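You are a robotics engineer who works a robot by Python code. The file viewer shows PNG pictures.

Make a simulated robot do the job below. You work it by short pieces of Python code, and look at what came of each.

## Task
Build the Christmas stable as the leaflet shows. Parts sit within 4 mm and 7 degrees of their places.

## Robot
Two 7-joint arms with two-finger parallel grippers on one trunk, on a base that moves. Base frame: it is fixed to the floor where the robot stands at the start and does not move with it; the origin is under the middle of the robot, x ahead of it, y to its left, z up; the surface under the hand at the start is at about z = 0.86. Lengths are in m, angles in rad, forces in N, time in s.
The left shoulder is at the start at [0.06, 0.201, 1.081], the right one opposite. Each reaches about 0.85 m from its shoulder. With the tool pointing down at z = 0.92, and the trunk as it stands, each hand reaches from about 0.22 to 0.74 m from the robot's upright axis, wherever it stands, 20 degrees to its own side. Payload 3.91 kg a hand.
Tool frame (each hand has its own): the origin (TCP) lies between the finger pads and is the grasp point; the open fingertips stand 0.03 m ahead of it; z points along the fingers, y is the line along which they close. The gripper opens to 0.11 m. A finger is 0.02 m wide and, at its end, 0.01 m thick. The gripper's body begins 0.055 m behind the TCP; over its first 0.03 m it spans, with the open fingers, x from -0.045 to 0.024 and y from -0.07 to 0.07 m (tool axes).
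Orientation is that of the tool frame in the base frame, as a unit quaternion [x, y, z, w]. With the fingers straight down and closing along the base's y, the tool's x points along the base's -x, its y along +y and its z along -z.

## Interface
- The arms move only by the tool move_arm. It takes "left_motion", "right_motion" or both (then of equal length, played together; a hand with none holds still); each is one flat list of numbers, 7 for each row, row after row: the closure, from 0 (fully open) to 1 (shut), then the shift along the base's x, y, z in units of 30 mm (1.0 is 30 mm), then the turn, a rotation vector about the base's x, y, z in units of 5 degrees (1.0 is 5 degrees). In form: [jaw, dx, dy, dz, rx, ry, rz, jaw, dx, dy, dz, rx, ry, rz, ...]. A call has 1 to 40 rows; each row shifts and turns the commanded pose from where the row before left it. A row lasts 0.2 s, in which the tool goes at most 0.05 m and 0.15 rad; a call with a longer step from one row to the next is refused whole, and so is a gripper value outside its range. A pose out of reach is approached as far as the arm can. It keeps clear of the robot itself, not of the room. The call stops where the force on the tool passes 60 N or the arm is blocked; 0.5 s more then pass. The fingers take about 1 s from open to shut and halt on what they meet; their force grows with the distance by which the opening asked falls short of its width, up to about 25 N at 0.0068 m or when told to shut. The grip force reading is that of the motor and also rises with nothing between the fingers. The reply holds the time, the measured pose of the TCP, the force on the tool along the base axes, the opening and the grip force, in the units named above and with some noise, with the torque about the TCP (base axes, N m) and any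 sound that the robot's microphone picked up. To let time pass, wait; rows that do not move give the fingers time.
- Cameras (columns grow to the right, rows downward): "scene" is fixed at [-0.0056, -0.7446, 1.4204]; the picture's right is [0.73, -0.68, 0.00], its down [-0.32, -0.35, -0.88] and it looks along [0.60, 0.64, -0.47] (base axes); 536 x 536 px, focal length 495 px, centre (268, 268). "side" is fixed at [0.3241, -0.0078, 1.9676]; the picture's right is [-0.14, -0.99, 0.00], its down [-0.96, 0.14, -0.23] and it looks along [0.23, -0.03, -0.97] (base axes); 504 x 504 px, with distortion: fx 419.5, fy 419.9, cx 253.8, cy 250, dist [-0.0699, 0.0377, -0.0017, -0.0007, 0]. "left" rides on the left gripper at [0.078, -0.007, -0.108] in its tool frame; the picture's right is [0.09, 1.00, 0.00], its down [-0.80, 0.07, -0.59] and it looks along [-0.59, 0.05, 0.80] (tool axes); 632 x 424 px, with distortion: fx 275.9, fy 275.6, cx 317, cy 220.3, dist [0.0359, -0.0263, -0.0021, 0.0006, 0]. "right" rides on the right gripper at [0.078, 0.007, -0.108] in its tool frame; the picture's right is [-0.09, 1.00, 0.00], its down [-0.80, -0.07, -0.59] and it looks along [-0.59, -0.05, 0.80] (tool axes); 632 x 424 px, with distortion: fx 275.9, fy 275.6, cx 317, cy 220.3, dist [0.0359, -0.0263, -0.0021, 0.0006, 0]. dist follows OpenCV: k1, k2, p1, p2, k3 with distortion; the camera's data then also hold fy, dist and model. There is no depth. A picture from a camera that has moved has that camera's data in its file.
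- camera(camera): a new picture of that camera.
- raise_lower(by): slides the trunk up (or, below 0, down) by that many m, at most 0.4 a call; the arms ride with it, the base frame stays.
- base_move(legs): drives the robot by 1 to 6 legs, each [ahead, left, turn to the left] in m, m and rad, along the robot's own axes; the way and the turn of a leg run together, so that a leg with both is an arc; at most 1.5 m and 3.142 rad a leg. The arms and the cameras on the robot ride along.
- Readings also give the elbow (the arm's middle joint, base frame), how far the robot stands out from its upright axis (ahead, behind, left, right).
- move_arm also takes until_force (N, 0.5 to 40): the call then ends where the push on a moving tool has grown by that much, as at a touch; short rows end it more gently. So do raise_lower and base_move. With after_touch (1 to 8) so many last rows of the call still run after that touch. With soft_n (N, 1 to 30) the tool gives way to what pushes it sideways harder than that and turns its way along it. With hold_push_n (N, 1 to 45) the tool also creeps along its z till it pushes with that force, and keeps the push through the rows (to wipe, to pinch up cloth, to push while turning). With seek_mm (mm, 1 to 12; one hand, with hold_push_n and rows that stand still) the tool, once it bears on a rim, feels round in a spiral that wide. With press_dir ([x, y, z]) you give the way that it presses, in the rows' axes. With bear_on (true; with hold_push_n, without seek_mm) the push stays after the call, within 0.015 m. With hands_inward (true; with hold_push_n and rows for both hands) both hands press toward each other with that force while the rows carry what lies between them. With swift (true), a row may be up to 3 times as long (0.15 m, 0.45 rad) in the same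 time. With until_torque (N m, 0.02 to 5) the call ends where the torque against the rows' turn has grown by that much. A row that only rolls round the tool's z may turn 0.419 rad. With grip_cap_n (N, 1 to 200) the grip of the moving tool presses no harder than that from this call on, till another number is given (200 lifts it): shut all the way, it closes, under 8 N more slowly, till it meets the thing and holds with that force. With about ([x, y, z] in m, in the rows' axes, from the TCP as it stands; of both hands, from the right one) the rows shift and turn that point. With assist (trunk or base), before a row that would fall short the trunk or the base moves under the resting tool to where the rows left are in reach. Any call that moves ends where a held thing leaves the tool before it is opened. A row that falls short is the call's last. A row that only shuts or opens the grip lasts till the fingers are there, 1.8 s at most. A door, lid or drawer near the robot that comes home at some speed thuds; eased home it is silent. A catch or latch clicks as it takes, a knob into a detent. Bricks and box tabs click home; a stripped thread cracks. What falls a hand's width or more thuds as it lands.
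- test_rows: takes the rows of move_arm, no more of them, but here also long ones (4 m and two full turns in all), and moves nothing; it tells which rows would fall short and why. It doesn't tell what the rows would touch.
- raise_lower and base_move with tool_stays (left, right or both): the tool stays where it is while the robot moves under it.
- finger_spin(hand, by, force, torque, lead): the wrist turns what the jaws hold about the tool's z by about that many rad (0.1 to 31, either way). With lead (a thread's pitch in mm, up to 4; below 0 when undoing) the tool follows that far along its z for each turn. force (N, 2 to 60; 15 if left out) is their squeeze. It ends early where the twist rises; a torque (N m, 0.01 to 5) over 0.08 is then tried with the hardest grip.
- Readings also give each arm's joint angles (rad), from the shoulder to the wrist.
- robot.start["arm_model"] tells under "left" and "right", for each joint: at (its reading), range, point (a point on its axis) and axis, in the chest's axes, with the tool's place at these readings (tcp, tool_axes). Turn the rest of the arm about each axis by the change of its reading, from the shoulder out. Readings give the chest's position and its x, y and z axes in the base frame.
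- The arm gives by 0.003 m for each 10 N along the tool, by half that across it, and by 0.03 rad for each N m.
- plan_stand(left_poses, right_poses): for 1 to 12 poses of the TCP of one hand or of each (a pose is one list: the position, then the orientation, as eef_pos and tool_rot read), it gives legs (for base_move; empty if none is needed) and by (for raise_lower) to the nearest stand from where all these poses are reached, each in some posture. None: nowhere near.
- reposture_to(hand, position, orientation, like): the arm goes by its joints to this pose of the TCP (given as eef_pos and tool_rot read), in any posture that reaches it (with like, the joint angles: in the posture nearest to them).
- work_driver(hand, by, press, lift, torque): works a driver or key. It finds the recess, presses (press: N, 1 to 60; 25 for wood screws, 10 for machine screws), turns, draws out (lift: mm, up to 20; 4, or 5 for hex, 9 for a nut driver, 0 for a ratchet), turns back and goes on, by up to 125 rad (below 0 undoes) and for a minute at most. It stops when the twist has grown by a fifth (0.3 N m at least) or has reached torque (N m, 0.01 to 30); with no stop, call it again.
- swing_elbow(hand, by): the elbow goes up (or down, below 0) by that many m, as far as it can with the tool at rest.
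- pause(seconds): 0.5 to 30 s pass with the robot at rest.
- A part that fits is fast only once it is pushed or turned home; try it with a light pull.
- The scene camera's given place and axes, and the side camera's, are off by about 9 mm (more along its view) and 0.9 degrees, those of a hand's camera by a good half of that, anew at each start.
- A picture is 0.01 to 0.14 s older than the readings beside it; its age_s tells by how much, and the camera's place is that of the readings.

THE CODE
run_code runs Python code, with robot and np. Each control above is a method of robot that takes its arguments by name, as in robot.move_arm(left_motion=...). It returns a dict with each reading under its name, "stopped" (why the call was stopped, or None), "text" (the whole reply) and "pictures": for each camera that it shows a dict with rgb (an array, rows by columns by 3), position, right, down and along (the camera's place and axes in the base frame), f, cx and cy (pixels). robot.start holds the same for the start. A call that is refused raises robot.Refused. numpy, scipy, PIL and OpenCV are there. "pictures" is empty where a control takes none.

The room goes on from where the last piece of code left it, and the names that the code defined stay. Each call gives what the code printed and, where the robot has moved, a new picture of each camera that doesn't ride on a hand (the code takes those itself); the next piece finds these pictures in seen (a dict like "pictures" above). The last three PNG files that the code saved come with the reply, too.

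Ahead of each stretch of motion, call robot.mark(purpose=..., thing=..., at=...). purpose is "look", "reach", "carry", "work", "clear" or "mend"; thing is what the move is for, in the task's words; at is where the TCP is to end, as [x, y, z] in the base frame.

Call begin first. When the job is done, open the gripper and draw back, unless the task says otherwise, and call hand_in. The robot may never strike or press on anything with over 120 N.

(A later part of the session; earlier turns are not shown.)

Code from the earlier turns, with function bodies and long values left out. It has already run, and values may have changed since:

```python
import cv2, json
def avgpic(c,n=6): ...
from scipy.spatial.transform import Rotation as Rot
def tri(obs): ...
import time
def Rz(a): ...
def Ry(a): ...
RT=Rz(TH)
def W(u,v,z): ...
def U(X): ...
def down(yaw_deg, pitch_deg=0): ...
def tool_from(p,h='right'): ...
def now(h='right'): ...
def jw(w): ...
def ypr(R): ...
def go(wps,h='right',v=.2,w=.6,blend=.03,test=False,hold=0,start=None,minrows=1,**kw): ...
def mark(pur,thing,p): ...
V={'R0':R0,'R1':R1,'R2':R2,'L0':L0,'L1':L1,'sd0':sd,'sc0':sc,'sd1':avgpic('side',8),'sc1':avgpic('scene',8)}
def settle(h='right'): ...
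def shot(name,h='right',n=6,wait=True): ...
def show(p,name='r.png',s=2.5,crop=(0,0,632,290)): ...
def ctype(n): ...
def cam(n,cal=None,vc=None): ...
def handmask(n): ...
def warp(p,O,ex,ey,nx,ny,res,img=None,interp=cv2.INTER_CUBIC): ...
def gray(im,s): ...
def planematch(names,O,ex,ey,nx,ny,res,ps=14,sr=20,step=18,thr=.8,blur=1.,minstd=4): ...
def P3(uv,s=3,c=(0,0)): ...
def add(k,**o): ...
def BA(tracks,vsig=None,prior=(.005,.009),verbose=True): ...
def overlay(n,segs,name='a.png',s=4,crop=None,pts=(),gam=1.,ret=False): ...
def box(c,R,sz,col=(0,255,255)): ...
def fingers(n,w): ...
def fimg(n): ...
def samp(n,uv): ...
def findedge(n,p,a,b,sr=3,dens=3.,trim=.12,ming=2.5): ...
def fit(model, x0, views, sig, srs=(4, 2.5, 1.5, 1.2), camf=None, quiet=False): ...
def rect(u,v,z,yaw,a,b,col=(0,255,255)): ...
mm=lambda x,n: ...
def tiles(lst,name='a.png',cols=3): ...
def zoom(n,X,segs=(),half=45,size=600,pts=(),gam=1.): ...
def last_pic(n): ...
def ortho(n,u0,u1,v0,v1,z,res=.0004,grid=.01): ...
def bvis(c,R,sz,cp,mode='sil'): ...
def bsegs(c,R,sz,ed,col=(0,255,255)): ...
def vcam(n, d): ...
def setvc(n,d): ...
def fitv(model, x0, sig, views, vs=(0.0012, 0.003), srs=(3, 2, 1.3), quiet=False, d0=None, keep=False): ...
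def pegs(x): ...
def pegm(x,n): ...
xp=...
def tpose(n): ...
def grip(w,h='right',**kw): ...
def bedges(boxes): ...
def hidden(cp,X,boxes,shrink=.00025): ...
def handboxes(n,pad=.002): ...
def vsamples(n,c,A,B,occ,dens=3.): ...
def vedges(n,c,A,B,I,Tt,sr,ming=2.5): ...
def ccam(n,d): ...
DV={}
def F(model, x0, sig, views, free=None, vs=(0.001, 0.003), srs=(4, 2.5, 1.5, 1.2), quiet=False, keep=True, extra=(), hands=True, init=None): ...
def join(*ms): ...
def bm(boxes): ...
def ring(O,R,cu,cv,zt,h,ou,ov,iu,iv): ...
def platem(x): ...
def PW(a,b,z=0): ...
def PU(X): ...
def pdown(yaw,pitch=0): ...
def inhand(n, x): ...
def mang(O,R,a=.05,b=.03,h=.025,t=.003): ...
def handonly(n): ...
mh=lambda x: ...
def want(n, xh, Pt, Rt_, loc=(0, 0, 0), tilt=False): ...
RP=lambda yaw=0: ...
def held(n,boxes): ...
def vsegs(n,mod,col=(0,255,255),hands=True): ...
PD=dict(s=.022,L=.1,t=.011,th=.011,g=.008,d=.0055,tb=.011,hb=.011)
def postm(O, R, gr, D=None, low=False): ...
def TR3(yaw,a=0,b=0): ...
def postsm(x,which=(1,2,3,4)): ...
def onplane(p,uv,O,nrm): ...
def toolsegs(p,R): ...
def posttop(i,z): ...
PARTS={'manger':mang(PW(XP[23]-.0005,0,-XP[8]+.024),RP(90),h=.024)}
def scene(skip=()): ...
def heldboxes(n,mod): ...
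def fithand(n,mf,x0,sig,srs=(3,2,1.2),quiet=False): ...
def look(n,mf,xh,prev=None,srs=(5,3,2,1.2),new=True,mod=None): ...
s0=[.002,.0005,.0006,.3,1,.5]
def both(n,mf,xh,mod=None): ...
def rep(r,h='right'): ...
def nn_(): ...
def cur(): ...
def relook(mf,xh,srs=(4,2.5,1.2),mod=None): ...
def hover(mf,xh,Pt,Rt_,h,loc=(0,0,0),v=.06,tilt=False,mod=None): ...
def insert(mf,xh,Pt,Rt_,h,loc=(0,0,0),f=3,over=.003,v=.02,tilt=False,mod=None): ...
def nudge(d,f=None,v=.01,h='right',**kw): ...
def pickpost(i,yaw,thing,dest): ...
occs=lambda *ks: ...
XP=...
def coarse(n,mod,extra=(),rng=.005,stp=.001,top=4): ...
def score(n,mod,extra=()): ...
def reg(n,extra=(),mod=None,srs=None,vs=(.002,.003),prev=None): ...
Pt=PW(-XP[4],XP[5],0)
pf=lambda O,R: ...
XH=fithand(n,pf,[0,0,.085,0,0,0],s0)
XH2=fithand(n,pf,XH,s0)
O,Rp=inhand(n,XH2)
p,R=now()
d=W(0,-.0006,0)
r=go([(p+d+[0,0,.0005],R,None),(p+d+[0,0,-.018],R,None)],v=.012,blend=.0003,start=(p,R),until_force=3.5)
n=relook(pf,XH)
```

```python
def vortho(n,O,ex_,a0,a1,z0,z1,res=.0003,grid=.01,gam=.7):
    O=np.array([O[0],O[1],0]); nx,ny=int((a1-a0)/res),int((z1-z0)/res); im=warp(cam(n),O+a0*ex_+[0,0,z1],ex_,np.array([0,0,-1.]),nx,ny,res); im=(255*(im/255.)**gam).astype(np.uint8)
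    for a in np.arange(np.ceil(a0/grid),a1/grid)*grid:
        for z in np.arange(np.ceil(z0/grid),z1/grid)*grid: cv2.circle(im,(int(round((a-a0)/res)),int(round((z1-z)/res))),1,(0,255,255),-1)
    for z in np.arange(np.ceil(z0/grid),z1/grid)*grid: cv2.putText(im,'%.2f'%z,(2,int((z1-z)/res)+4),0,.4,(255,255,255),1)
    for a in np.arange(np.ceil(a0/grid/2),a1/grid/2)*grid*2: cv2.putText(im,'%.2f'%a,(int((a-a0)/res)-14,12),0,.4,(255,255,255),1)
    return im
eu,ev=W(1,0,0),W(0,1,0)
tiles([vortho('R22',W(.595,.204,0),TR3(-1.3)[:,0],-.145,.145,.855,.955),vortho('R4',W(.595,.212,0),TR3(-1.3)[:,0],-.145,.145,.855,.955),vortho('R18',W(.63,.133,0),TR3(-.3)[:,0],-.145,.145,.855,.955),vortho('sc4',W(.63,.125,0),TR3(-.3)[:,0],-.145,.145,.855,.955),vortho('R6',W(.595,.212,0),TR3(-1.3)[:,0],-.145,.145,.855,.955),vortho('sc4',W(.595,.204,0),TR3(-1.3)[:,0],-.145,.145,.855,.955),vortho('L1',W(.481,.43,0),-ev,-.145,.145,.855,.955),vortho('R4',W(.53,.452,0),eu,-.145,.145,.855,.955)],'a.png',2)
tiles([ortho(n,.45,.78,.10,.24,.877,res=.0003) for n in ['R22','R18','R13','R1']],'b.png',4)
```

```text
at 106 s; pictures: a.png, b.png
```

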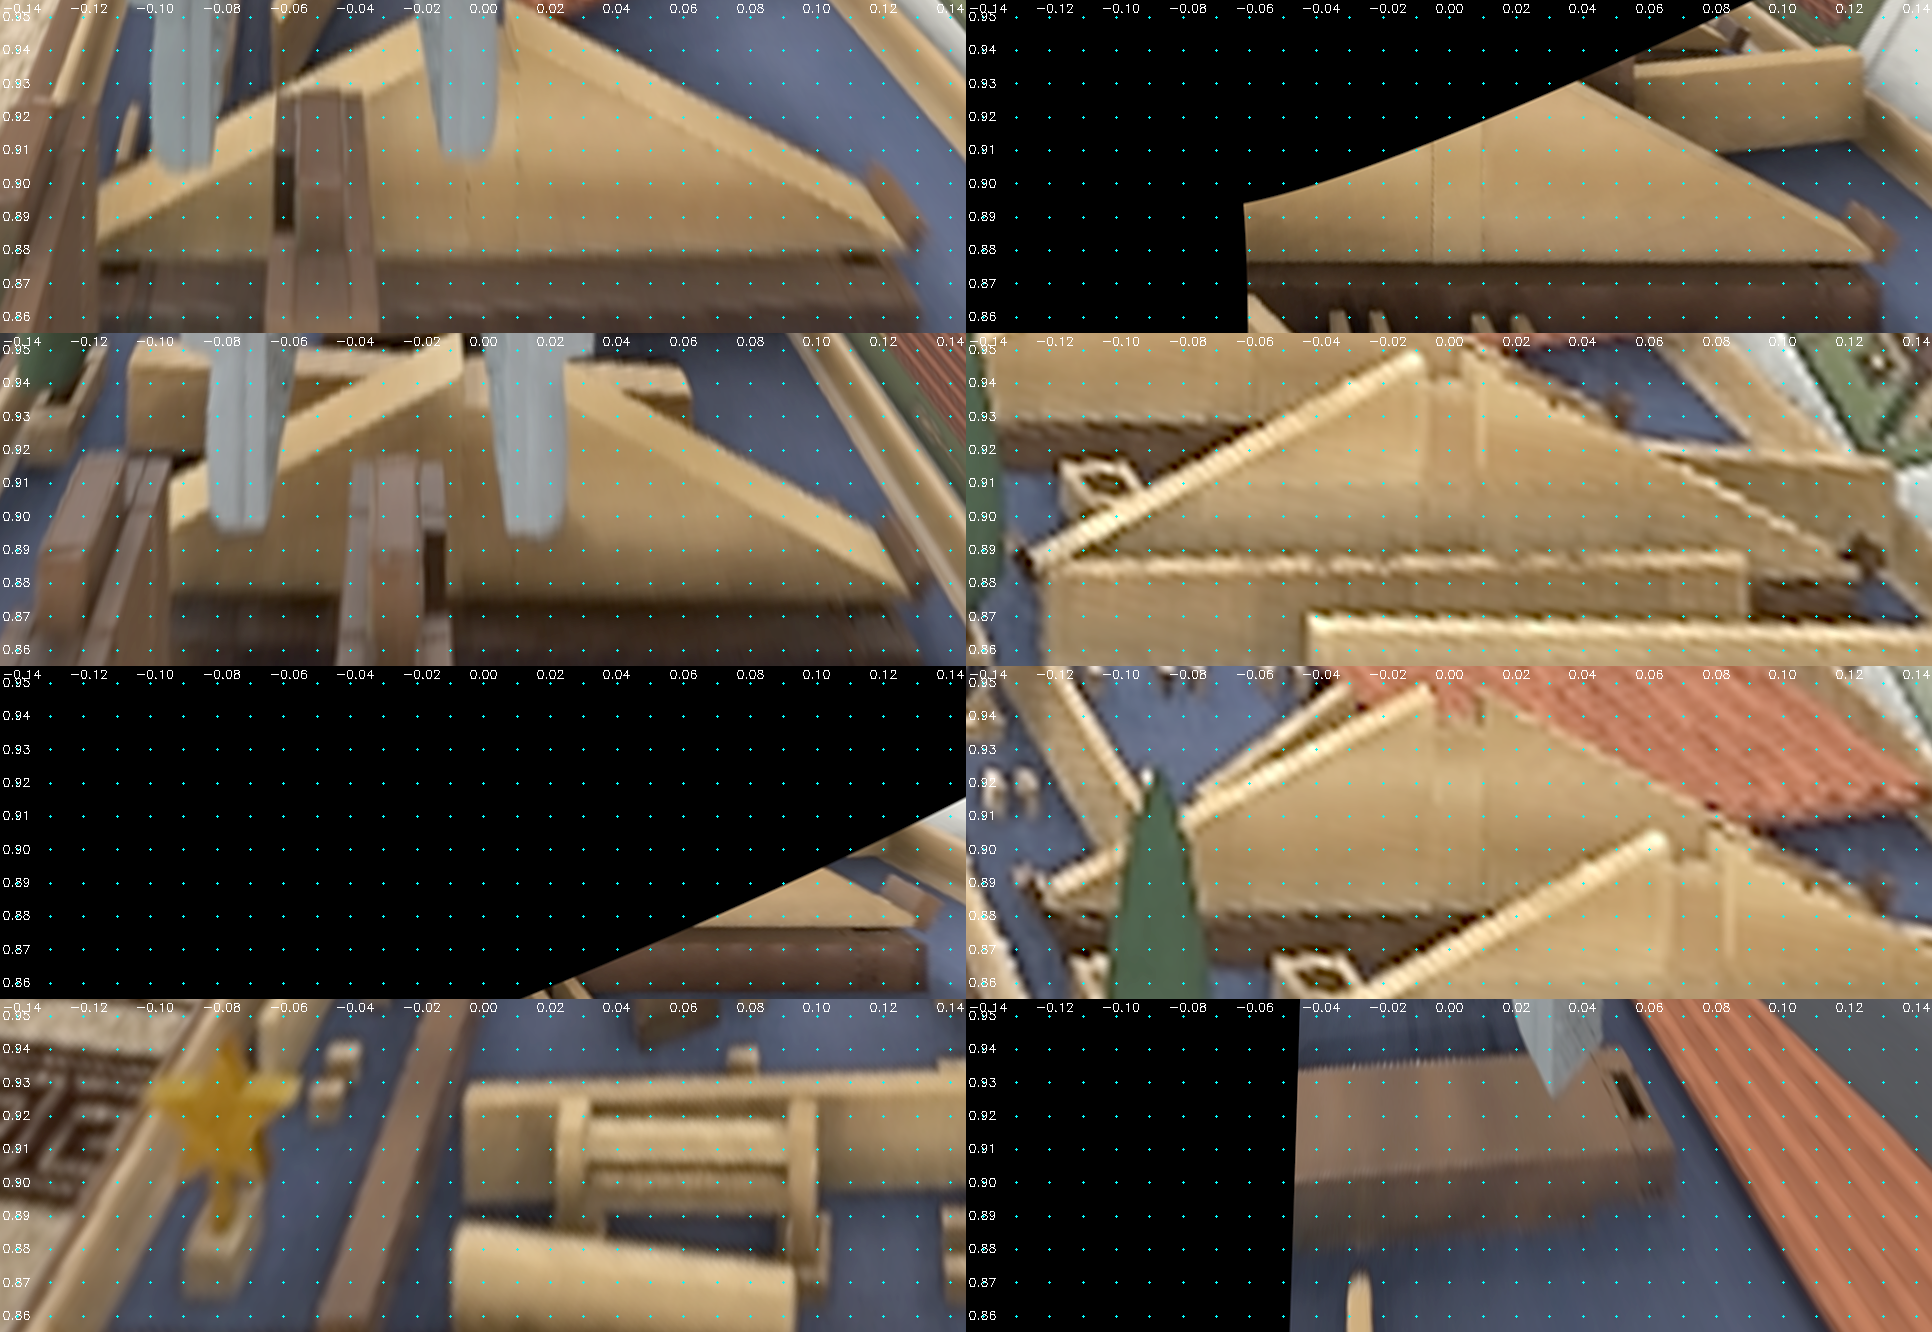

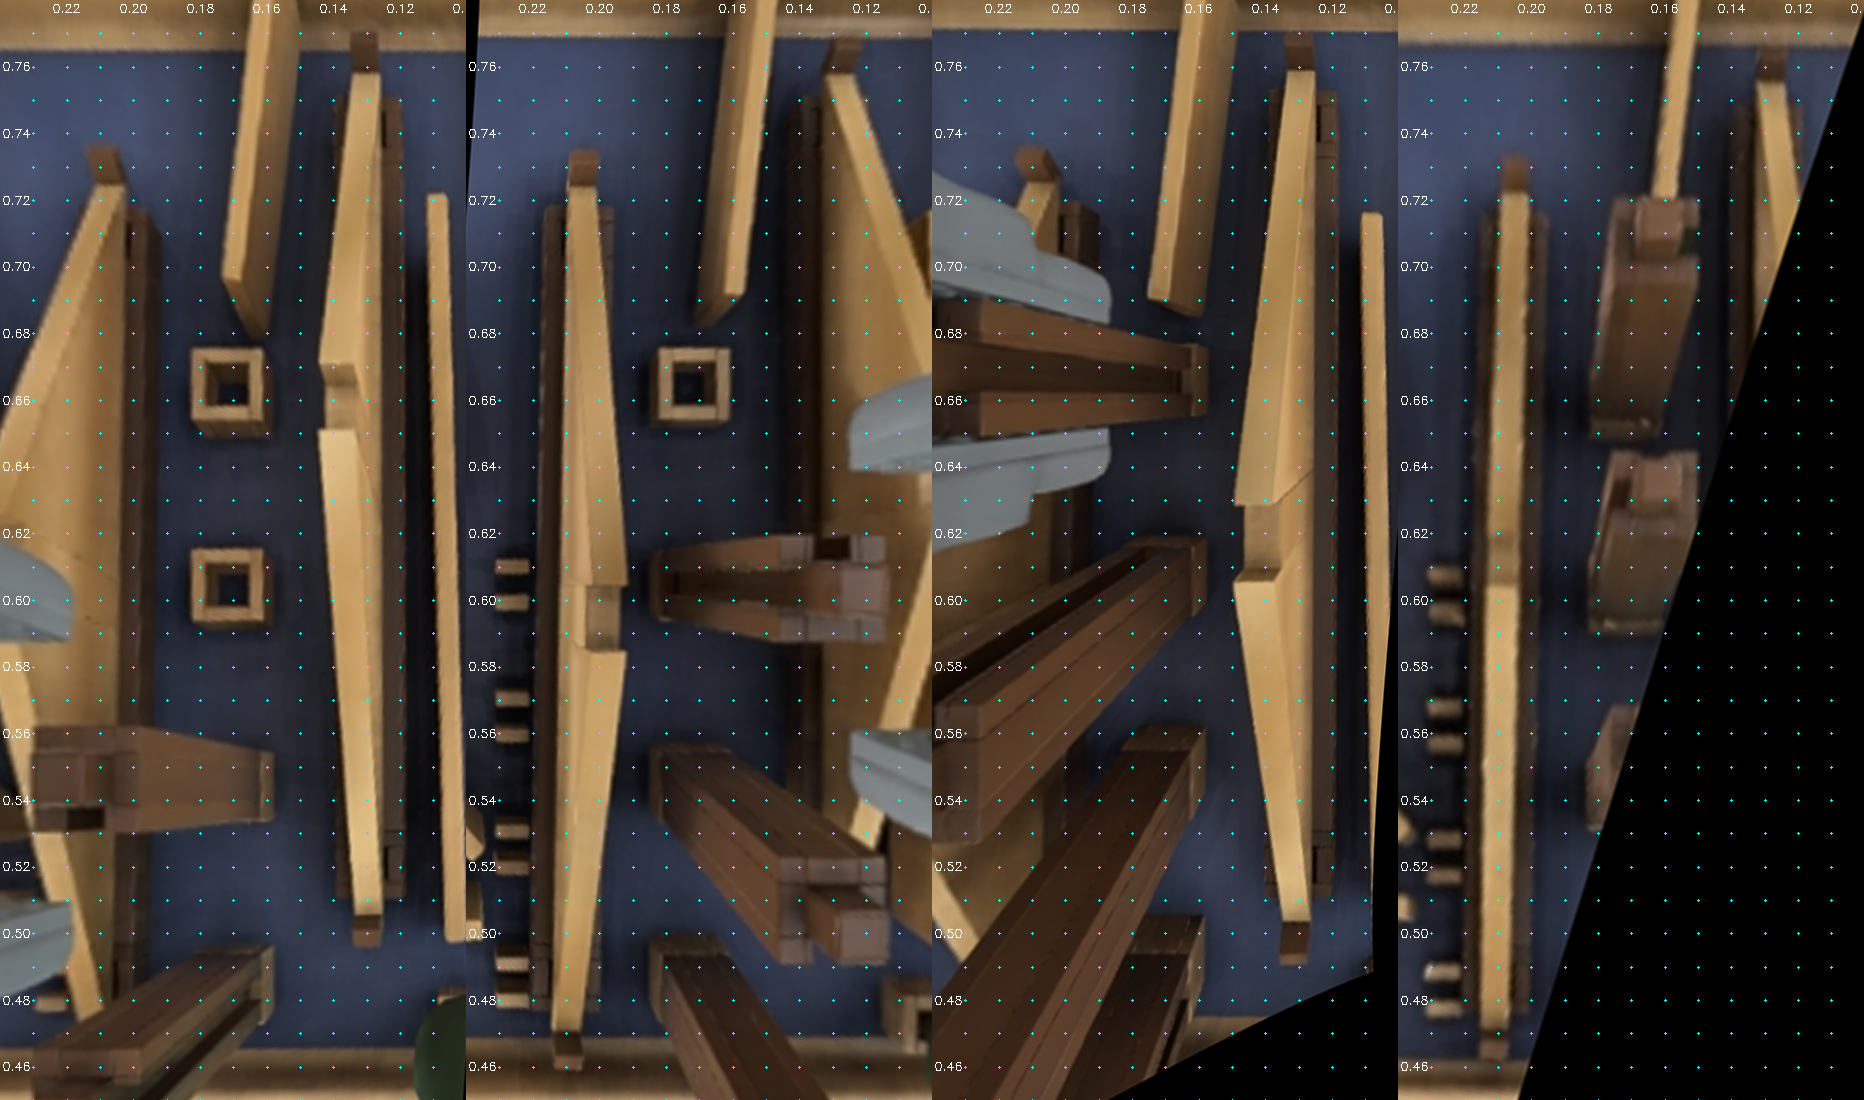

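```python
GD=dict(bl=.24,bw=.02,bh=.014,hw=.128,sl=28.,nw=.0075,nz=.06,t=.008,kl=.005,kh=.009)
def gablem(O,R,D=None):
    D=D or GD; bl,bw,bh,hw,sl,nw,nz,t,kl,kh=[D[k] for k in 'bl bw bh hw sl nw nz t kl kh'.split()]; a=np.radians(sl); ta=np.tan(a)
    prof=np.array([(-hw,0),(-nw,(hw-nw)*ta),(-nw,nz),(nw,nz),(nw,(hw-nw)*ta),(hw,0)]); A=[];B=[]
    P={s:O+np.c_[prof[:,0],np.full(6,s*t/2),prof[:,1]+bh]@R.T for s in(-1,1)}
    A=np.r_[P[1],P[-1],P[1][1:5]];B=np.r_[np.roll(P[1],1,0),np.roll(P[-1],1,0),P[-1][1:5]]; occ=[];ms=[]
    for s in(-1,1):
        Rs=R@Ry(s*a); 
        for x0_,x1_ in[(nw,.04),(.04,.07),(.07,.095),(.095,.112)]:
            h_=(hw-x1_)*ta; occ.append((O+R@[s*(x0_+x1_)/2,0,bh+h_/2],R,(x1_-x0_,t,h_)))
        Ls=(hw-nw-.008)/np.cos(a)-.012; xm_=nw+.008+Ls*np.cos(a)/2
        occ.append((O+R@[s*xm_,0,bh+(hw-xm_)*ta]+Rs@[0,0,-.008],Rs,(Ls,t,.016)))
        occ.append((O+R@[s*(nw+.005),0,bh+((hw-nw-.005)*ta)/2],R,(.01,t,(hw-nw-.005)*ta)))
        ms.append(bm([(O+R@[s*hw,0,bh]+Rs@[s*kl/2-s*D.get('ko',.002),0,kh/2],Rs,(kl,t,kh))]))
    occ.append((O+R@[0,0,bh+nz/2],R,(2*nw+.002,t,nz)))
    return join((A,B,occ),bm([(O+R@[0,0,bh/2],R,(bl,bw,bh))]),*ms)
PK=dict(t=.006,h=.032,S=.098,L=.208)
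def plankm(O,R,kind,D=None): # O: centre of the bottom edge, x along the plank
    D=D or PK; return bm([(O+R@[0,0,D['h']/2],R,(D[kind],D['t'],D['h']))])
TP={'LA':[.672,.0745,-1.3],'LB':[.605,.1045,1.3],'LC':[.505,.339,91.3],'SA':[.733,.1595,-5.5],'SB':[.565,.2695,42],'SC':[.4625,.3845,85],'SD':[.572,.5185,-3],'G1':[.631,.128,-.3],'G2':[.598,.2075,-1.2]}
ZF=.8632
def fixedm(xp=None):
    return join(bm([b[1:] for b in pegs(XPEG if xp is None else xp)]),*[ring(W(.4834+.0605*i,.1719,ZF+.0154),RT,0,0,0,.0154,.0214,.0214,.012,.012) for i in range(4)])
XPEG=xp.copy()
def traym(x,keys):
    zf=x[0]; pk=dict(zip('t h S L'.split(),x[1:5])); gd=dict(zip(list(GD),x[5:5+len(GD)])); o=5+len(GD); ms=[]
    for i,k in enumerate(keys):
        u,v,yaw=x[o+3*i:o+3*i+3]; ms.append(gablem(W(u,v,zf),TR3(yaw),gd) if k[0]=='G' else plankm(W(u,v,zf),TR3(yaw),k[0],pk))
    xq=XPEG.copy(); xq[[0,4,5,6,7]]=x[-5:]; xq[8]=zf+.01; ms.append(fixedm(xq))
    return join(*ms)
GD['ko']=.002
keys=list(TP); x0=np.r_[ZF,list(PK.values()),list(GD.values()),np.concatenate([TP[k] for k in keys]),XPEG[[0,4,5,6,7]]]
sx=np.r_[.001,.0005,.001,.001,.001,.001,.0005,.001,.002,1,.0005,.002,.0005,.001,.002,.002,np.tile([.002,.002,1],len(keys)),[.002]*5]
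OCC0=[(W(.484+.0605*i,.1715,.93),RT,(.024,.024,.118)) for i in range(4)]+[(W(.485,.37,.89),RT,(.012,.085,.06)),(W(.471,.10,.93),RT,(.03,.03,.11)),(W(.53,.462,.876),RT,(.15,.018,.028)),(W(.5712,.392,.875),TR3(19),(.052,.032,.026))]
for n_ in ['R4','R5','R6','R1','R3']: V[n_].pop('mask',None)
V['R1']['jaw_w']=.11
t0=time.time()
views=['R1','R3','R4','R5','R11','R12','R18','R22','R27']
XT=F(lambda x:traym(x,keys),x0,sx,views,extra=OCC0,srs=(3.5,2.5,1.5,1.2),vs=(.0015,.003)); print(time.time()-t0)
tiles([overlay(n,vsegs(n,traym(XT,keys)),s=3,crop=(0,0,632,220),ret=True,gam=.7) for n in ['R22','R27','R4']],'a.png',1)
tiles([overlay(n,vsegs(n,traym(XT,keys)),s=3,crop=(0,0,632,220),ret=True,gam=.7) for n in ['R18','R11','R1']],'b.png',1)
```

```text
fit [ 0.8637  0.006   0.0312  0.0991  0.2087  0.2404  0.0203  0.0137  0.1298 28.0562  0.0074  0.0552  0.0082  0.0058  0.0077  0.0059  0.6714  0.0757 -1.6904
  0.6046  0.1058  0.9816  0.5062  0.34   91.5266  0.7335  0.1592 -6.8687  0.5661  0.2702 42.4182  0.4638  0.3849 84.6183  0.5737  0.5203 -2.9909  0.6304
  0.1292 -0.325   0.5976  0.208  -1.4034  0.5648  0.2265  0.2869  0.3602  0.501 ] 
 +- [0.0002 0.     0.     0.0001 0.0002 0.0002 0.     0.0001 0.0002 0.0452 0.     0.0001 0.     0.0001 0.0001 0.0002 0.0001 0.0001 0.0288 0.0001 0.0001 0.0247
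 0.0001 0.0001 0.023  0.0002 0.0001 0.0425 0.0001 0.0001 0.0403 0.0001 0.0002 0.0749 0.0001 0.0002 0.0882 0.0001 0.0001 0.0205 0.0001 0.0001 0.0195 0.0001
 0.0001 0.0001 0.0001 0.0002]
 n 7284 med 0.22 inl 0.83
  R1 855 [ 0.7 -0.9  0.8] [ 0.14 -0.07 -0.03] +- [0.6 0.3 0.3]
  R3 600 [-0.3  1.6  0.7] [-0.1   0.03 -0.13] +- [0.2 0.2 0.2]
  R4 822 [0.3 0.5 0.7] [-0.07 -0.01 -0.04] +- [0.1 0.2 0.2]
  R5 770 [-0.9 -0.2 -1.6] [-0.19  0.15 -0.01] +- [0.1 0.1 0.2]
  R11 938 [-0.5  0.7 -0.2] [ 0.03 -0.13 -0.06] +- [0.2 0.2 0.2]
  R12 827 [-1.7  0.3 -0.7] [ 0.12 -0.24 -0.05] +- [0.2 0.1 0.2]
  R18 895 [-1.5 -1.6 -0.7] [ 0.08  0.2  -0.07] +- [0.1 0.1 0.2]
  R22 854 [-1.3 -0.4 -0.8] [-0.04 -0.08 -0.07] +- [0.2 0.1 0.2]
  R27 723 [-1.2 -1.  -1.5] [-0.1  -0.34 -0.08] +- [0.2 0.2 0.3]
17.558575868606567
at 106 s; pictures: a.png, b.png
```

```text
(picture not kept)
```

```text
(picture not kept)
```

```python
ZF=XT[0]; PK.update(t=.006,h=.0315,S=.099,L=.2088); GD.update(dict(zip(list(GD),XT[5:5+len(GD)])))
o=5+len(GD); TP={k:XT[o+3*i:o+3*i+3].copy() for i,k in enumerate(keys)}; XPEG[[0,4,5,6,7]]=XT[-5:]; XPEG[8]=ZF+.01
p,R=tpose('R5')
for uv in [(1103,467),(1155,467),(1192,542),(1232,546),(1348,755),(818,490),(768,492),(737,570),(698,583),(602,780)]:
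    print(uv,[(R.T@(onplane(cam('R5'),P3(uv),p+xx*R[:,0],R[:,0])-p)*1e3).round(1) for xx in(.01,.012)])
print('tree top',U(tri([(cam('R11'),P3((1472,112))),(cam('R27'),P3((612,457))),(cam('R18'),P3((482,762)))])[0]))
def fencem(O,R,D=None):
    sp,ps,H_,r1,r2,rh,rt=FD if D is None else D
    return bm([(O+R@[s*sp/2,0,H_/2],R,(ps,ps,H_)) for s in(-1,1)]+[(O+R@[0,0,z],R,(sp-ps,rt,rh)) for z in(r1,r2)])
FD=[.07,.008,.048,.024,.039,.008,.005]
def fm(x): return join(fencem(W(x[0],x[1],ZF),TR3(90+x[2]),x[3:10]),*[bm([(W(x[0],x[1]+s*x[3]/2,ZF+x[10]/2),RT,(x[11],x[11],x[10]))]) for s in(-1,1)])
TRAY={k:(gablem(W(*TP[k][:2],ZF),TR3(TP[k][2])) if k[0]=='G' else plankm(W(*TP[k][:2],ZF),TR3(TP[k][2]),k[0])) for k in TP}; TRAY['fixed']=fixedm()
def tray(skip=()): return join(*[m for k,m in TRAY.items() if k not in skip])
V['L1']['jaw_w']=.11; reg('L1',mod=tray())
XF=F(fm,np.r_[.4835,.369,0,FD,.012,.016],np.r_[.002,.002,1,.001,.001,.003,.003,.003,.002,.001,.002,.001],['R1','R27','L1'],free=[],extra=tray()[2],srs=(3,2,1.5,1.2))
tiles([zoom(n,W(.4835,.369,.89),vsegs(n,fm(XF)),h,600) for n,h in [('R1',45),('R27',80),('L1',50)]],'a.png',3)
```

```text
(1103, 467) [array([10., 25., 33.]), array([12. , 24.3, 28.5])]
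(1155, 467) [array([10. , 33.5, 31.3]), array([12. , 32.5, 26.9])]
(1192, 542) [array([10. , 33.6,  4.8]), array([12. , 32.6,  1.2])]
(1232, 546) [array([10. , 38.7,  2.8]), array([12. , 37.6, -0.7])]
(1348, 755) [array([ 10. ,  38.5, -40.4]), array([ 12. ,  37.4, -42.4])]
(818, 490) [array([ 10. , -24.4,  32.6]), array([ 12. , -23.5,  28.1])]
(768, 492) [array([ 10. , -33.3,  33.3]), array([ 12. , -32.1,  28.8])]
(737, 570) [array([ 10. , -33.2,   6.3]), array([ 12. , -32. ,   2.7])]
(698, 583) [array([ 10. , -38.4,   3.2]), array([ 12. , -37. ,  -0.3])]
(602, 780) [array([ 10. , -38.7, -37.5]), array([ 12. , -37.2, -39.6])]
tree top [0.4721 0.1009 0.9785]
 reg L1 score [0.69, 0.69, 0.69, 0.69] [-4.3 -0.3 -0.4] [ 0.03 -0.08  0.13]
fit [ 0.4852  0.3706 -0.2826  0.0706  0.0078  0.0469  0.023   0.0375  0.0014  0.006   0.007   0.0159] 
 +- [0.     0.0001 0.0714 0.0001 0.0001 0.0002 0.0002 0.0002 0.0002 0.0001 0.0002 0.0001]
 n 520 med 0.32 inl 0.67
at 106 s; pictures: a.png
```

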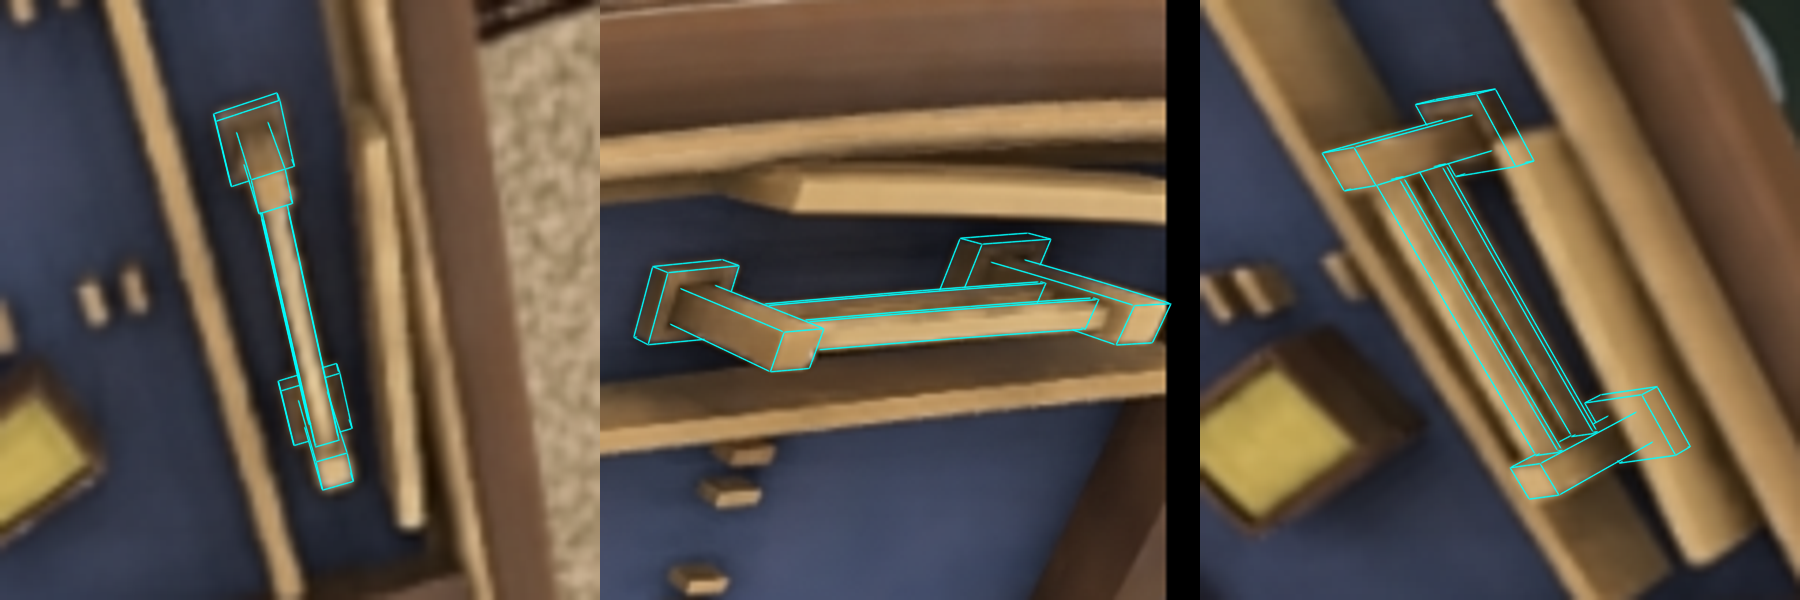

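```python
FD=[.07,.0078,.047,.021,.036,.006,.006]
TRAY['fence']=join(fencem(W(.4852,.3706,ZF),TR3(89.7)),*[bm([(W(.4852,.3706+s*.035,ZF+.0035),RT,(.016,.016,.007))]) for s in(-1,1)])
TRAY['occ']=(np.zeros((0,3)),np.zeros((0,3)),[(W(.472,.101,.925),RT,(.028,.028,.11)),(W(.53,.462,.876),RT,(.15,.018,.028))])
def handboxes(n,pad=.002):
    if n[0] not in 'RL': return []
    p,R=tpose(n); w=V[n].get('jaw_w',.11); o=[]
    for s in(-1,1):
        o.append((p+R@[0,s*(w/2+.005),0],R,np.array([.023,.0095,.06])+2*pad))
        o.append((p+R@[0,s*(w/2+.0075),-.028],R,np.array([.023,.0145,.06])+2*pad))
    o.append((p+R@[0,0,-.07],R,np.array([.047,.14,.032])+2*pad))
    for c,Rr,sz in V[n].get('held',[]): o.append((p+R@c,R@Rr,np.array(sz)+2*pad))
    return o
mark('clear','front post',now()[0]+[0,0,.08])
r=grip(.036)
p,R=now(); ZG=ZF+PK['h']-.0125+.03
pg=W(*TP['SA'][:2],ZG); print(U(pg))
mark('reach','short plank',pg)
r=go([(p+[0,0,.085],R,None)],v=.2,hold=2); n=nn_(); last_pic(n); reg(n)
overlay(n,vsegs(n,scene()),'b.png',s=2.5,crop=(100,0,500,270),gam=.7)
r=go([(W(.735,.10,1.04),down(10),jw(.02)),(pg+[0,0,.05],down(TP['SA'][2]),jw(.016))],v=.2,hold=2)
n=nn_(); last_pic(n); reg(n,mod=tray())
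overlay(n,vsegs(n,tray()),'a.png',s=2.5,crop=(100,0,550,270),gam=.7)
```

```text
t 106.2 uvz [ 0.7735 -0.0943  0.9754] ypr [91.1  0.5  0.3] F [ 0.1 -0.1 -0.8] T [ 0.02 -0.03  0.  ] w 0.0356 g 0.1 q [ 1.67  0.33  0.23  1.66 -0.14  0.82 -1.62]  
[0.7335 0.1592 0.9127]
t 107.9 uvz [ 0.7748 -0.0965  1.0611] ypr [91.1  0.7  0.3] F [-0.1  0.9 -1.7] T [ 0.01 -0.01 -0.02] w 0.0356 g 0.0 q [ 1.68  0.18  0.23  1.58 -0.08  1.05 -1.67]  
 reg R32 score [0.7, 0.7, 0.7, 0.7] [-2.4  2.1  0.6] [ 0.08 -0.25 -0.06]
t 112.3 uvz [0.7301 0.1627 0.9604] ypr [-6.8  0.1 -0.6] F [-0.3  0.6  0.1] T [-0.02  0.03  0.03] w 0.0165 g 0.0 q [ 0.97  0.44  0.19  1.67 -0.45  0.83  0.94]  
 reg R33 score [0.59, 0.59, 0.59, 0.59] [ 2.2 -1.9 -0.5] [-0.12  0.14 -0.04]
at 112 s; pictures: scene, side, b.png, a.png
```

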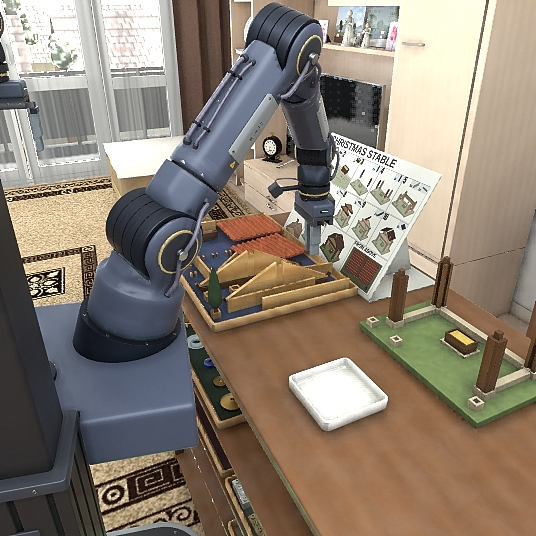

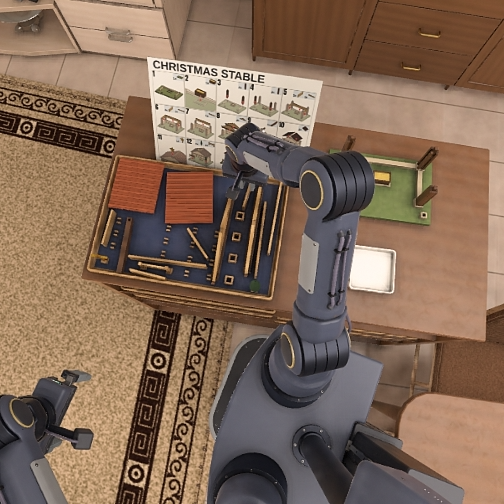

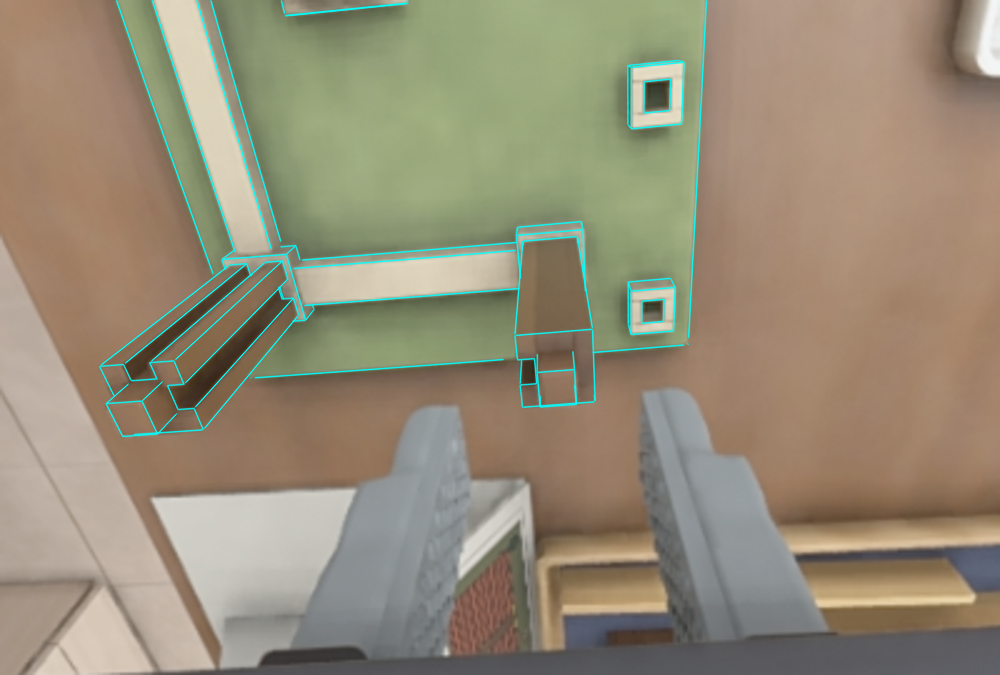

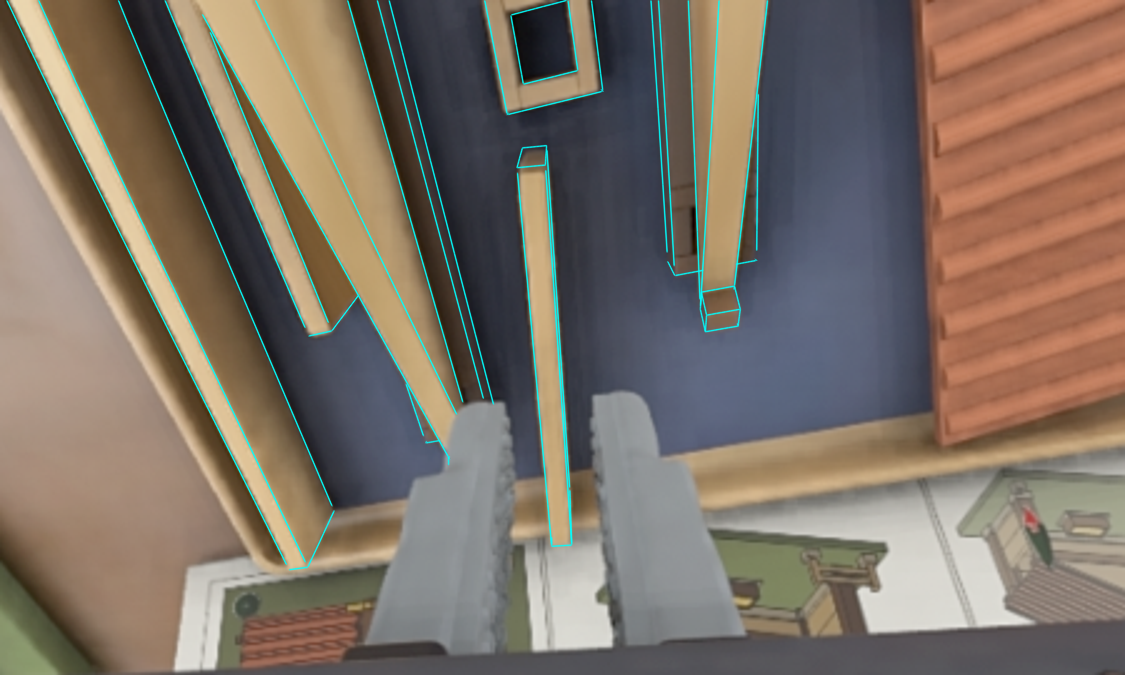

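```python
def pickplank(k,yaw,off=0.,thing='plank'):
    # off: how far the grasp point lies from the middle, toward the camera's side
    R=down(yaw); pg=W(*TP[k][:2],ZG)+off*R[:,0]
    r=go([(pg+[0,0,.025],R,None),(pg,R,None)],v=.06,start=tpose(cur()),blend=.01); assert not r['stopped'] and np.linalg.norm(r['right_wrist_force'])<3
    r=grip(0.); assert .003<r['right_gripper_width']<.008
    m=TRAY.pop(k); n=nn_(); last_pic(n); held(n,heldboxes(n,m)); reg(n,mod=tray())
    p,R=tpose(n); O=W(*TP[k][:2],ZF); x0=np.r_[R.T@(O-p),0,0,0]; x0[1]=0
    x0[4]=np.degrees(np.arctan2(-R[2,0],-R[2,2])); print('expected',x0)
    xh=fithand(n,lambda O,R:plankm(O,R,k[0]),x0,[.001,.0005,.0004,.4,.2,.4])
    return now()[0],xh
sf=lambda O,R:plankm(O,R,'S'); lf=lambda O,R:plankm(O,R,'L')
p,XH=pickplank('SA',TP['SA'][2])
Pt=PW(0,XP[5],-.001); mark('carry','short plank',Pt+[0,0,.049])
r=go([(p+[0,0,.06],None,None),(W(.745,.10,1.06),None,None),(W(.80,-.06,1.08),pdown(0),None),(Pt+[0,0,.175],pdown(0),None)],v=.2,blend=.03,hold=2)
n=nn_(); last_pic(n); XH=fithand(n,sf,XH,[.001,.0005,.0003,.4,.2,.4])
look(n,sf,XH,new=False); _=want(n,XH,Pt,RP(0))
overlay(n,both(n,sf,XH),'a.png',s=4,crop=(150,0,450,270),gam=.7)
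```

```text
t 114.1 uvz [0.7341 0.1592 0.9142] ypr [-6.6 -0.2  0.4] F [-0.4 -0.1  0.1] T [-0.02  0.   -0.03] w 0.0165 g 0.1 q [ 0.98  0.54  0.16  1.68 -0.47  0.71  0.94]  
t 114.9 uvz [0.7349 0.1599 0.9142] ypr [-6.7 -0.2  0.4] F [-0.2 -0.1  0.4] T [-0.    0.01  0.02] w 0.0051 g 24.8 q [ 0.98  0.54  0.16  1.67 -0.47  0.72  0.93]  
 reg R34 score [0.54, 0.54, 0.48, 0.4] [ 0.3 -1.2 -0.5] [ 0.01  0.22 -0.15]
expected [ 0.0014  0.      0.05    0.     -0.4304  0.    ]
fit [ 0.0002  0.0004  0.0496 -0.2954 -0.2206  0.3691] 
 +- [0.0001 0.0001 0.0004 0.1282 0.159  0.0778]
 n 76 med 0.33 inl 0.68
t 117.8 uvz [ 0.8249 -0.0925  1.0643] ypr [ 0.8  0.4 -0.1] F [-0.  -0.2 -0.1] T [-0.02 -0.01  0.  ] w 0.005 g 25.0 q [ 1.49  0.29  0.05  1.38 -0.06  1.12 -0.09]  
fit [ 0.0001 -0.      0.0496  0.1982 -0.176   0.0994] 
 +- [0.0001 0.0001 0.0003 0.1273 0.1674 0.0783]
 n 78 med 0.25 inl 0.76
 reg R35 score [0.65, 0.65, 0.65, 0.65] [-1.1  0.2 -0.7] [-0.31 -0.05 -0.04]
part off by [ -1.6  -0.6 124.4] rot [-0.56 -0.61 -0.22]
at 118 s; pictures: scene, side, a.png
```

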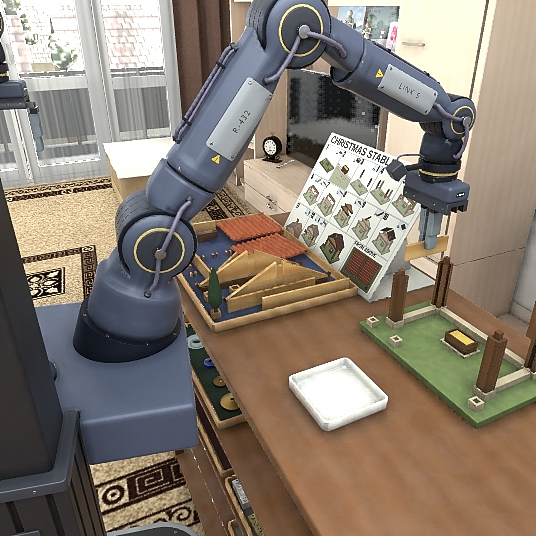

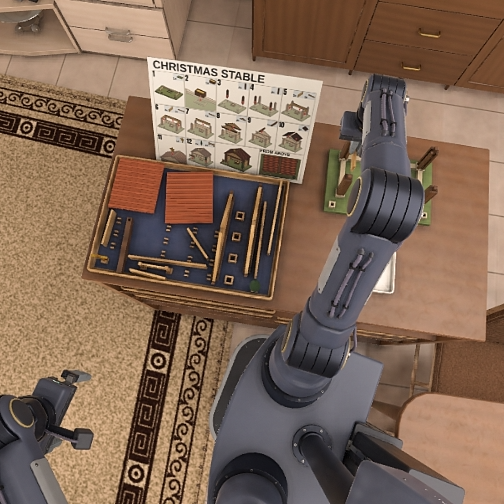

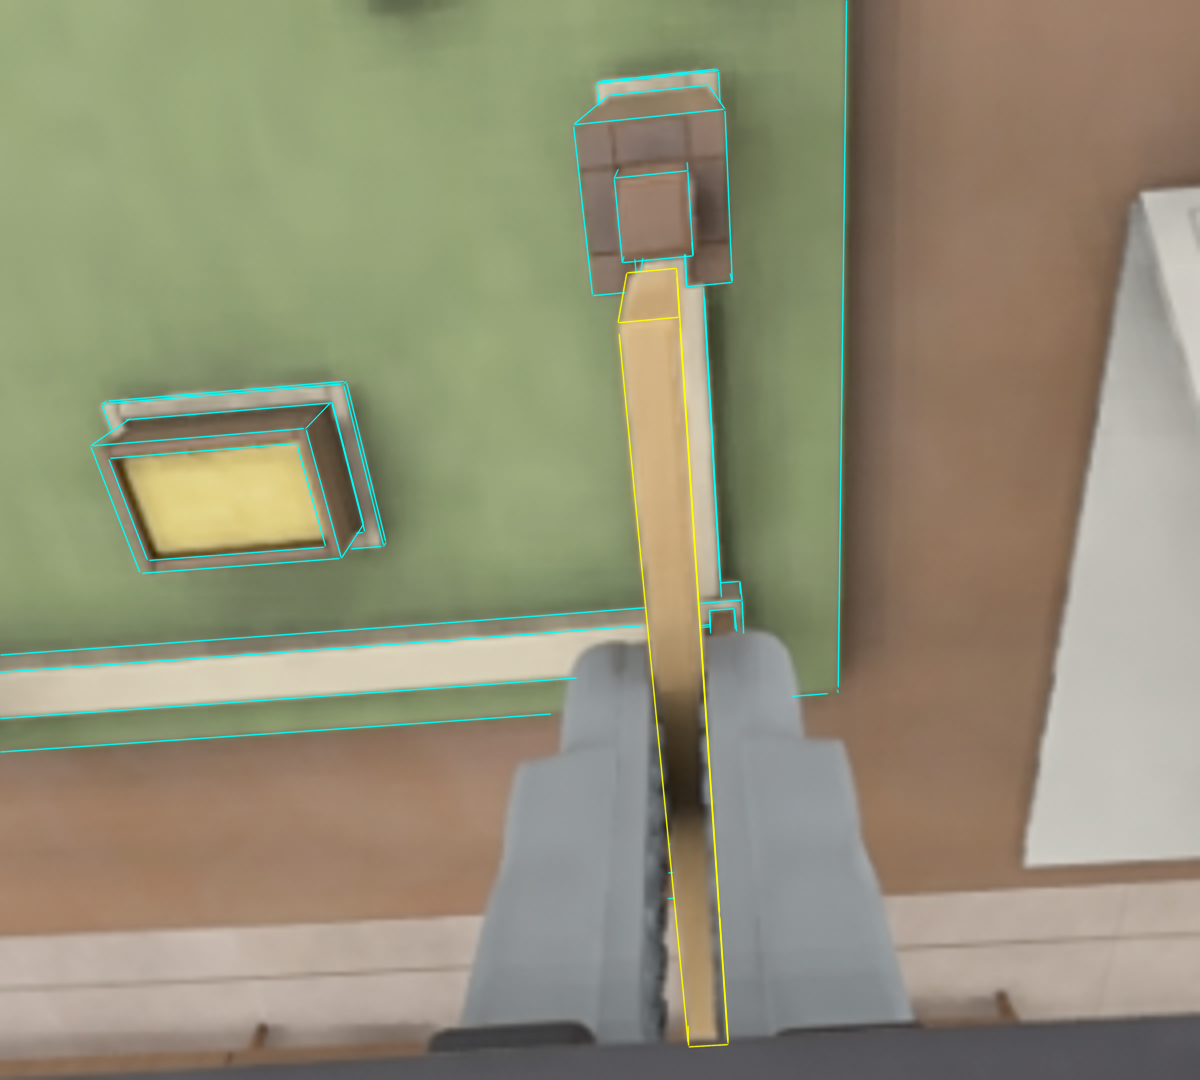

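```python
PS={'BL':(1,1,(2,3)),'BR':(1,-1,(1,2)),'FL':(-1,1,(0,)),'FR':(-1,-1,(0,))}
PX={k:np.zeros(5) for k in PS}
def postpose(k,x=None):
    a,b,g=PS[k]; x=PX[k] if x is None else x
    return PW(a*XP[4]+x[0],b*XP[5]+x[1],0),RP(0)@Rot.from_rotvec(np.radians([x[3],x[4],0])).as_matrix()@Rz(np.radians(x[2]))
def ptop(k,h=None): O,R=postpose(k); return O+R[:,2]*(PD['L'] if h is None else h)
def fitposts(ks,views,dims=False,tilt=.15,skip=()):
    def m(x):
        D=dict(PD,**dict(zip('L t th g d'.split(),x[-5:])))
        return join(scene(skip=list(ks)+list(skip)),*[postm(*postpose(k,x[5*i:5*i+5]),PS[k][2],D) for i,k in enumerate(ks)])
    x=F(m,np.r_[np.concatenate([PX[k] for k in ks]),[PD[k] for k in 'L t th g d'.split()]],np.r_[np.tile([.0004,.0004,1.5,tilt,tilt],len(ks)),np.array([.001,.0003,.0005,.0003,.0003])*(1 if dims else 1e-3)],views,srs=(2,1.5,1.2),vs=(.002,.003),quiet=True)
    if dims: PD.update(dict(zip('L t th g d'.split(),x[-5:]))); print(x[-5:])
    for i,k in enumerate(ks):
        PX[k]=x[5*i:5*i+5]; PARTS[k]=postm(*postpose(k),PS[k][2]); print(k,'foot',(PX[k][:2]*1e3).round(2),'yaw,tilt',PX[k][2:].round(2),'top',((PU(ptop(k))[:2]-np.array(PS[k][:2])*XP[4:6])*1e3).round(2))
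fitposts(['BL','FL'],['R32','R35'],dims=True)
fitposts(['BL'],['R28','R29','R31','R32'],skip=['FL'])
fitposts(['BR'],['R23','R24','R26'],skip=['FR','FL'])
print(XP[4:6])
```

```text
[0.0967 0.0096 0.0118 0.0068 0.0046]
BL foot [0.27 0.28] yaw,tilt [0.34 0.01 0.07] top [0.4  0.26]
FL foot [0.31 0.14] yaw,tilt [0.77 0.01 0.02] top [0.34 0.13]
BL foot [0.38 0.4 ] yaw,tilt [0.35 0.01 0.13] top [0.59 0.38]
BR foot [ 0.4  -0.23] yaw,tilt [-0.43 -0.17 -0.1 ] top [0.23 0.05]
[0.0549 0.1098]
at 118 s; pictures: none, as the robot has not moved
```

```python
def walltarget(a,b,z,yaw):
    A,B=ptop(a),ptop(b); m=(A+B)/2; m[2]=PW(0,0,z)[2]; d=PU(B)-PU(A); dy=(np.degrees(np.arctan2(d[1],d[0]))-yaw+90)%180-90
    return m,RP(yaw+dy)
Pt,Rt_=walltarget('FL','BL',-.001,0)
n=hover(sf,XH,Pt,Rt_,.112,tilt=True,v=.03)
def enter(mf,xh,Pt,Rt_,h0,h1,f=2.,v=.015,loc=(0,0,0),tilt=False):
    n=cur(); p,R=want(n,xh,Pt,Rt_,loc,tilt); z=tpose(n)[0][2]-p[2]
    r=go([(p+[0,0,min(h0,z)],R,None),(p+[0,0,h1],R,None)],v=v,blend=.0005,start=tpose(n),until_force=f)
    n=relook(mf,xh); want(n,xh,Pt,Rt_,loc); return r
r=enter(sf,XH,Pt,Rt_,.111,.075)
overlay(cur(),both(cur(),sf,XH),'a.png',s=5,crop=(240,0,400,160),gam=.7)
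```

```text
part off by [ -1.9  -0.9 124.4] rot [-0.57 -0.58 -0.38]
t 119.3 uvz [ 0.8279 -0.0907  1.0525] ypr [ 1.1 -0.4  0.7] F [-0.4  0.2 -0.3] T [ 0.01  0.   -0.01] w 0.005 g 24.9 q [ 1.53  0.32  0.1   1.37 -0.07  1.12 -0.08]  
 reg R36 score [0.63, 0.63, 0.63, 0.63] [-1.1 -0.8  0.3] [-0.28  0.12 -0.03]
part off by [  0.3   0.5 113.6] rot [ 0.18  0.33 -0.05]
part off by [  0.3   0.5 113.6] rot [ 0.18  0.33 -0.05]
t 122.8 uvz [ 0.8273 -0.0933  1.0137] ypr [ 1.  -0.4  0.7] F [-0.5  0.4 -0.2] T [-0.02 -0.01 -0.02] w 0.005 g 25.5 q [ 1.52  0.38  0.09  1.41 -0.08  1.02 -0.09]  
 reg R37 score [0.64, 0.64, 0.64, 0.64] [-0.7  0.7 -0.1] [-0.42  0.11  0.07]
part off by [-0.  -0.7 74.3] rot [ 0.07  0.37 -0.02]
at 123 s; pictures: scene, side, a.png
```

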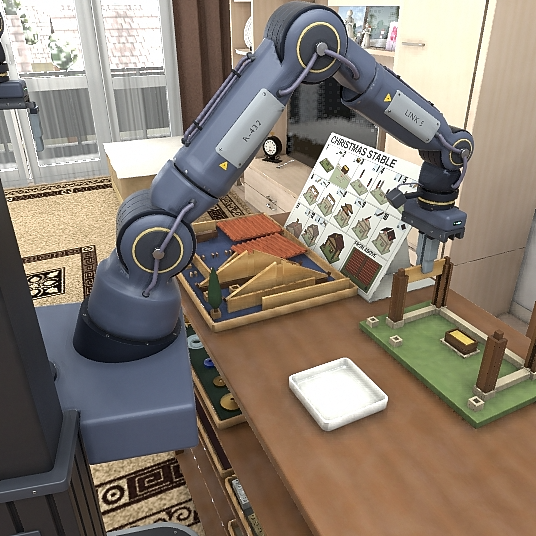

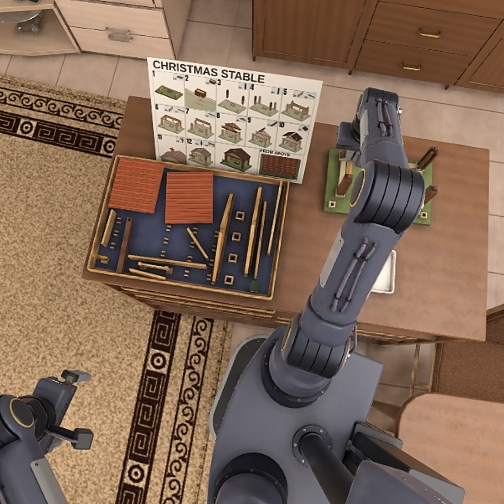

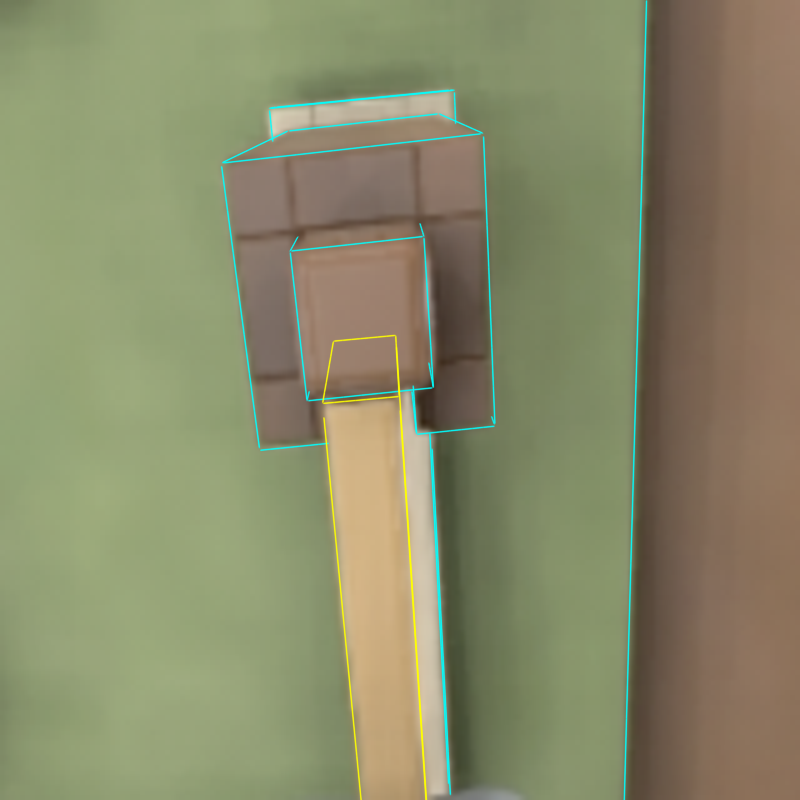

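```python
r=enter(sf,XH,Pt,Rt_,.065,-.004,f=5,v=.025)
```

```text
part off by [-0.  -0.7 74.3] rot [ 0.07  0.37 -0.02]
t 127.1 uvz [ 0.8264 -0.0917  0.9387] ypr [ 0.9 -0.3  0.7] F [ 1.1 -0.7 -0.8] T [-0.   -0.03  0.  ] w 0.005 g 25.2 q [ 1.51  0.51  0.07  1.45 -0.08  0.84 -0.08] STOP stopped in row 19 (right hand): the force on the tool changed by as much as 
 reg R38 score [0.51, 0.51, 0.5, 0.33] [ 0.  -0.   0.5] [-0.25  0.2   0.17]
part off by [-0.2  0.3 -0.1] rot [ 0.2   0.36 -0.02]
at 127 s; pictures: scene, side
```

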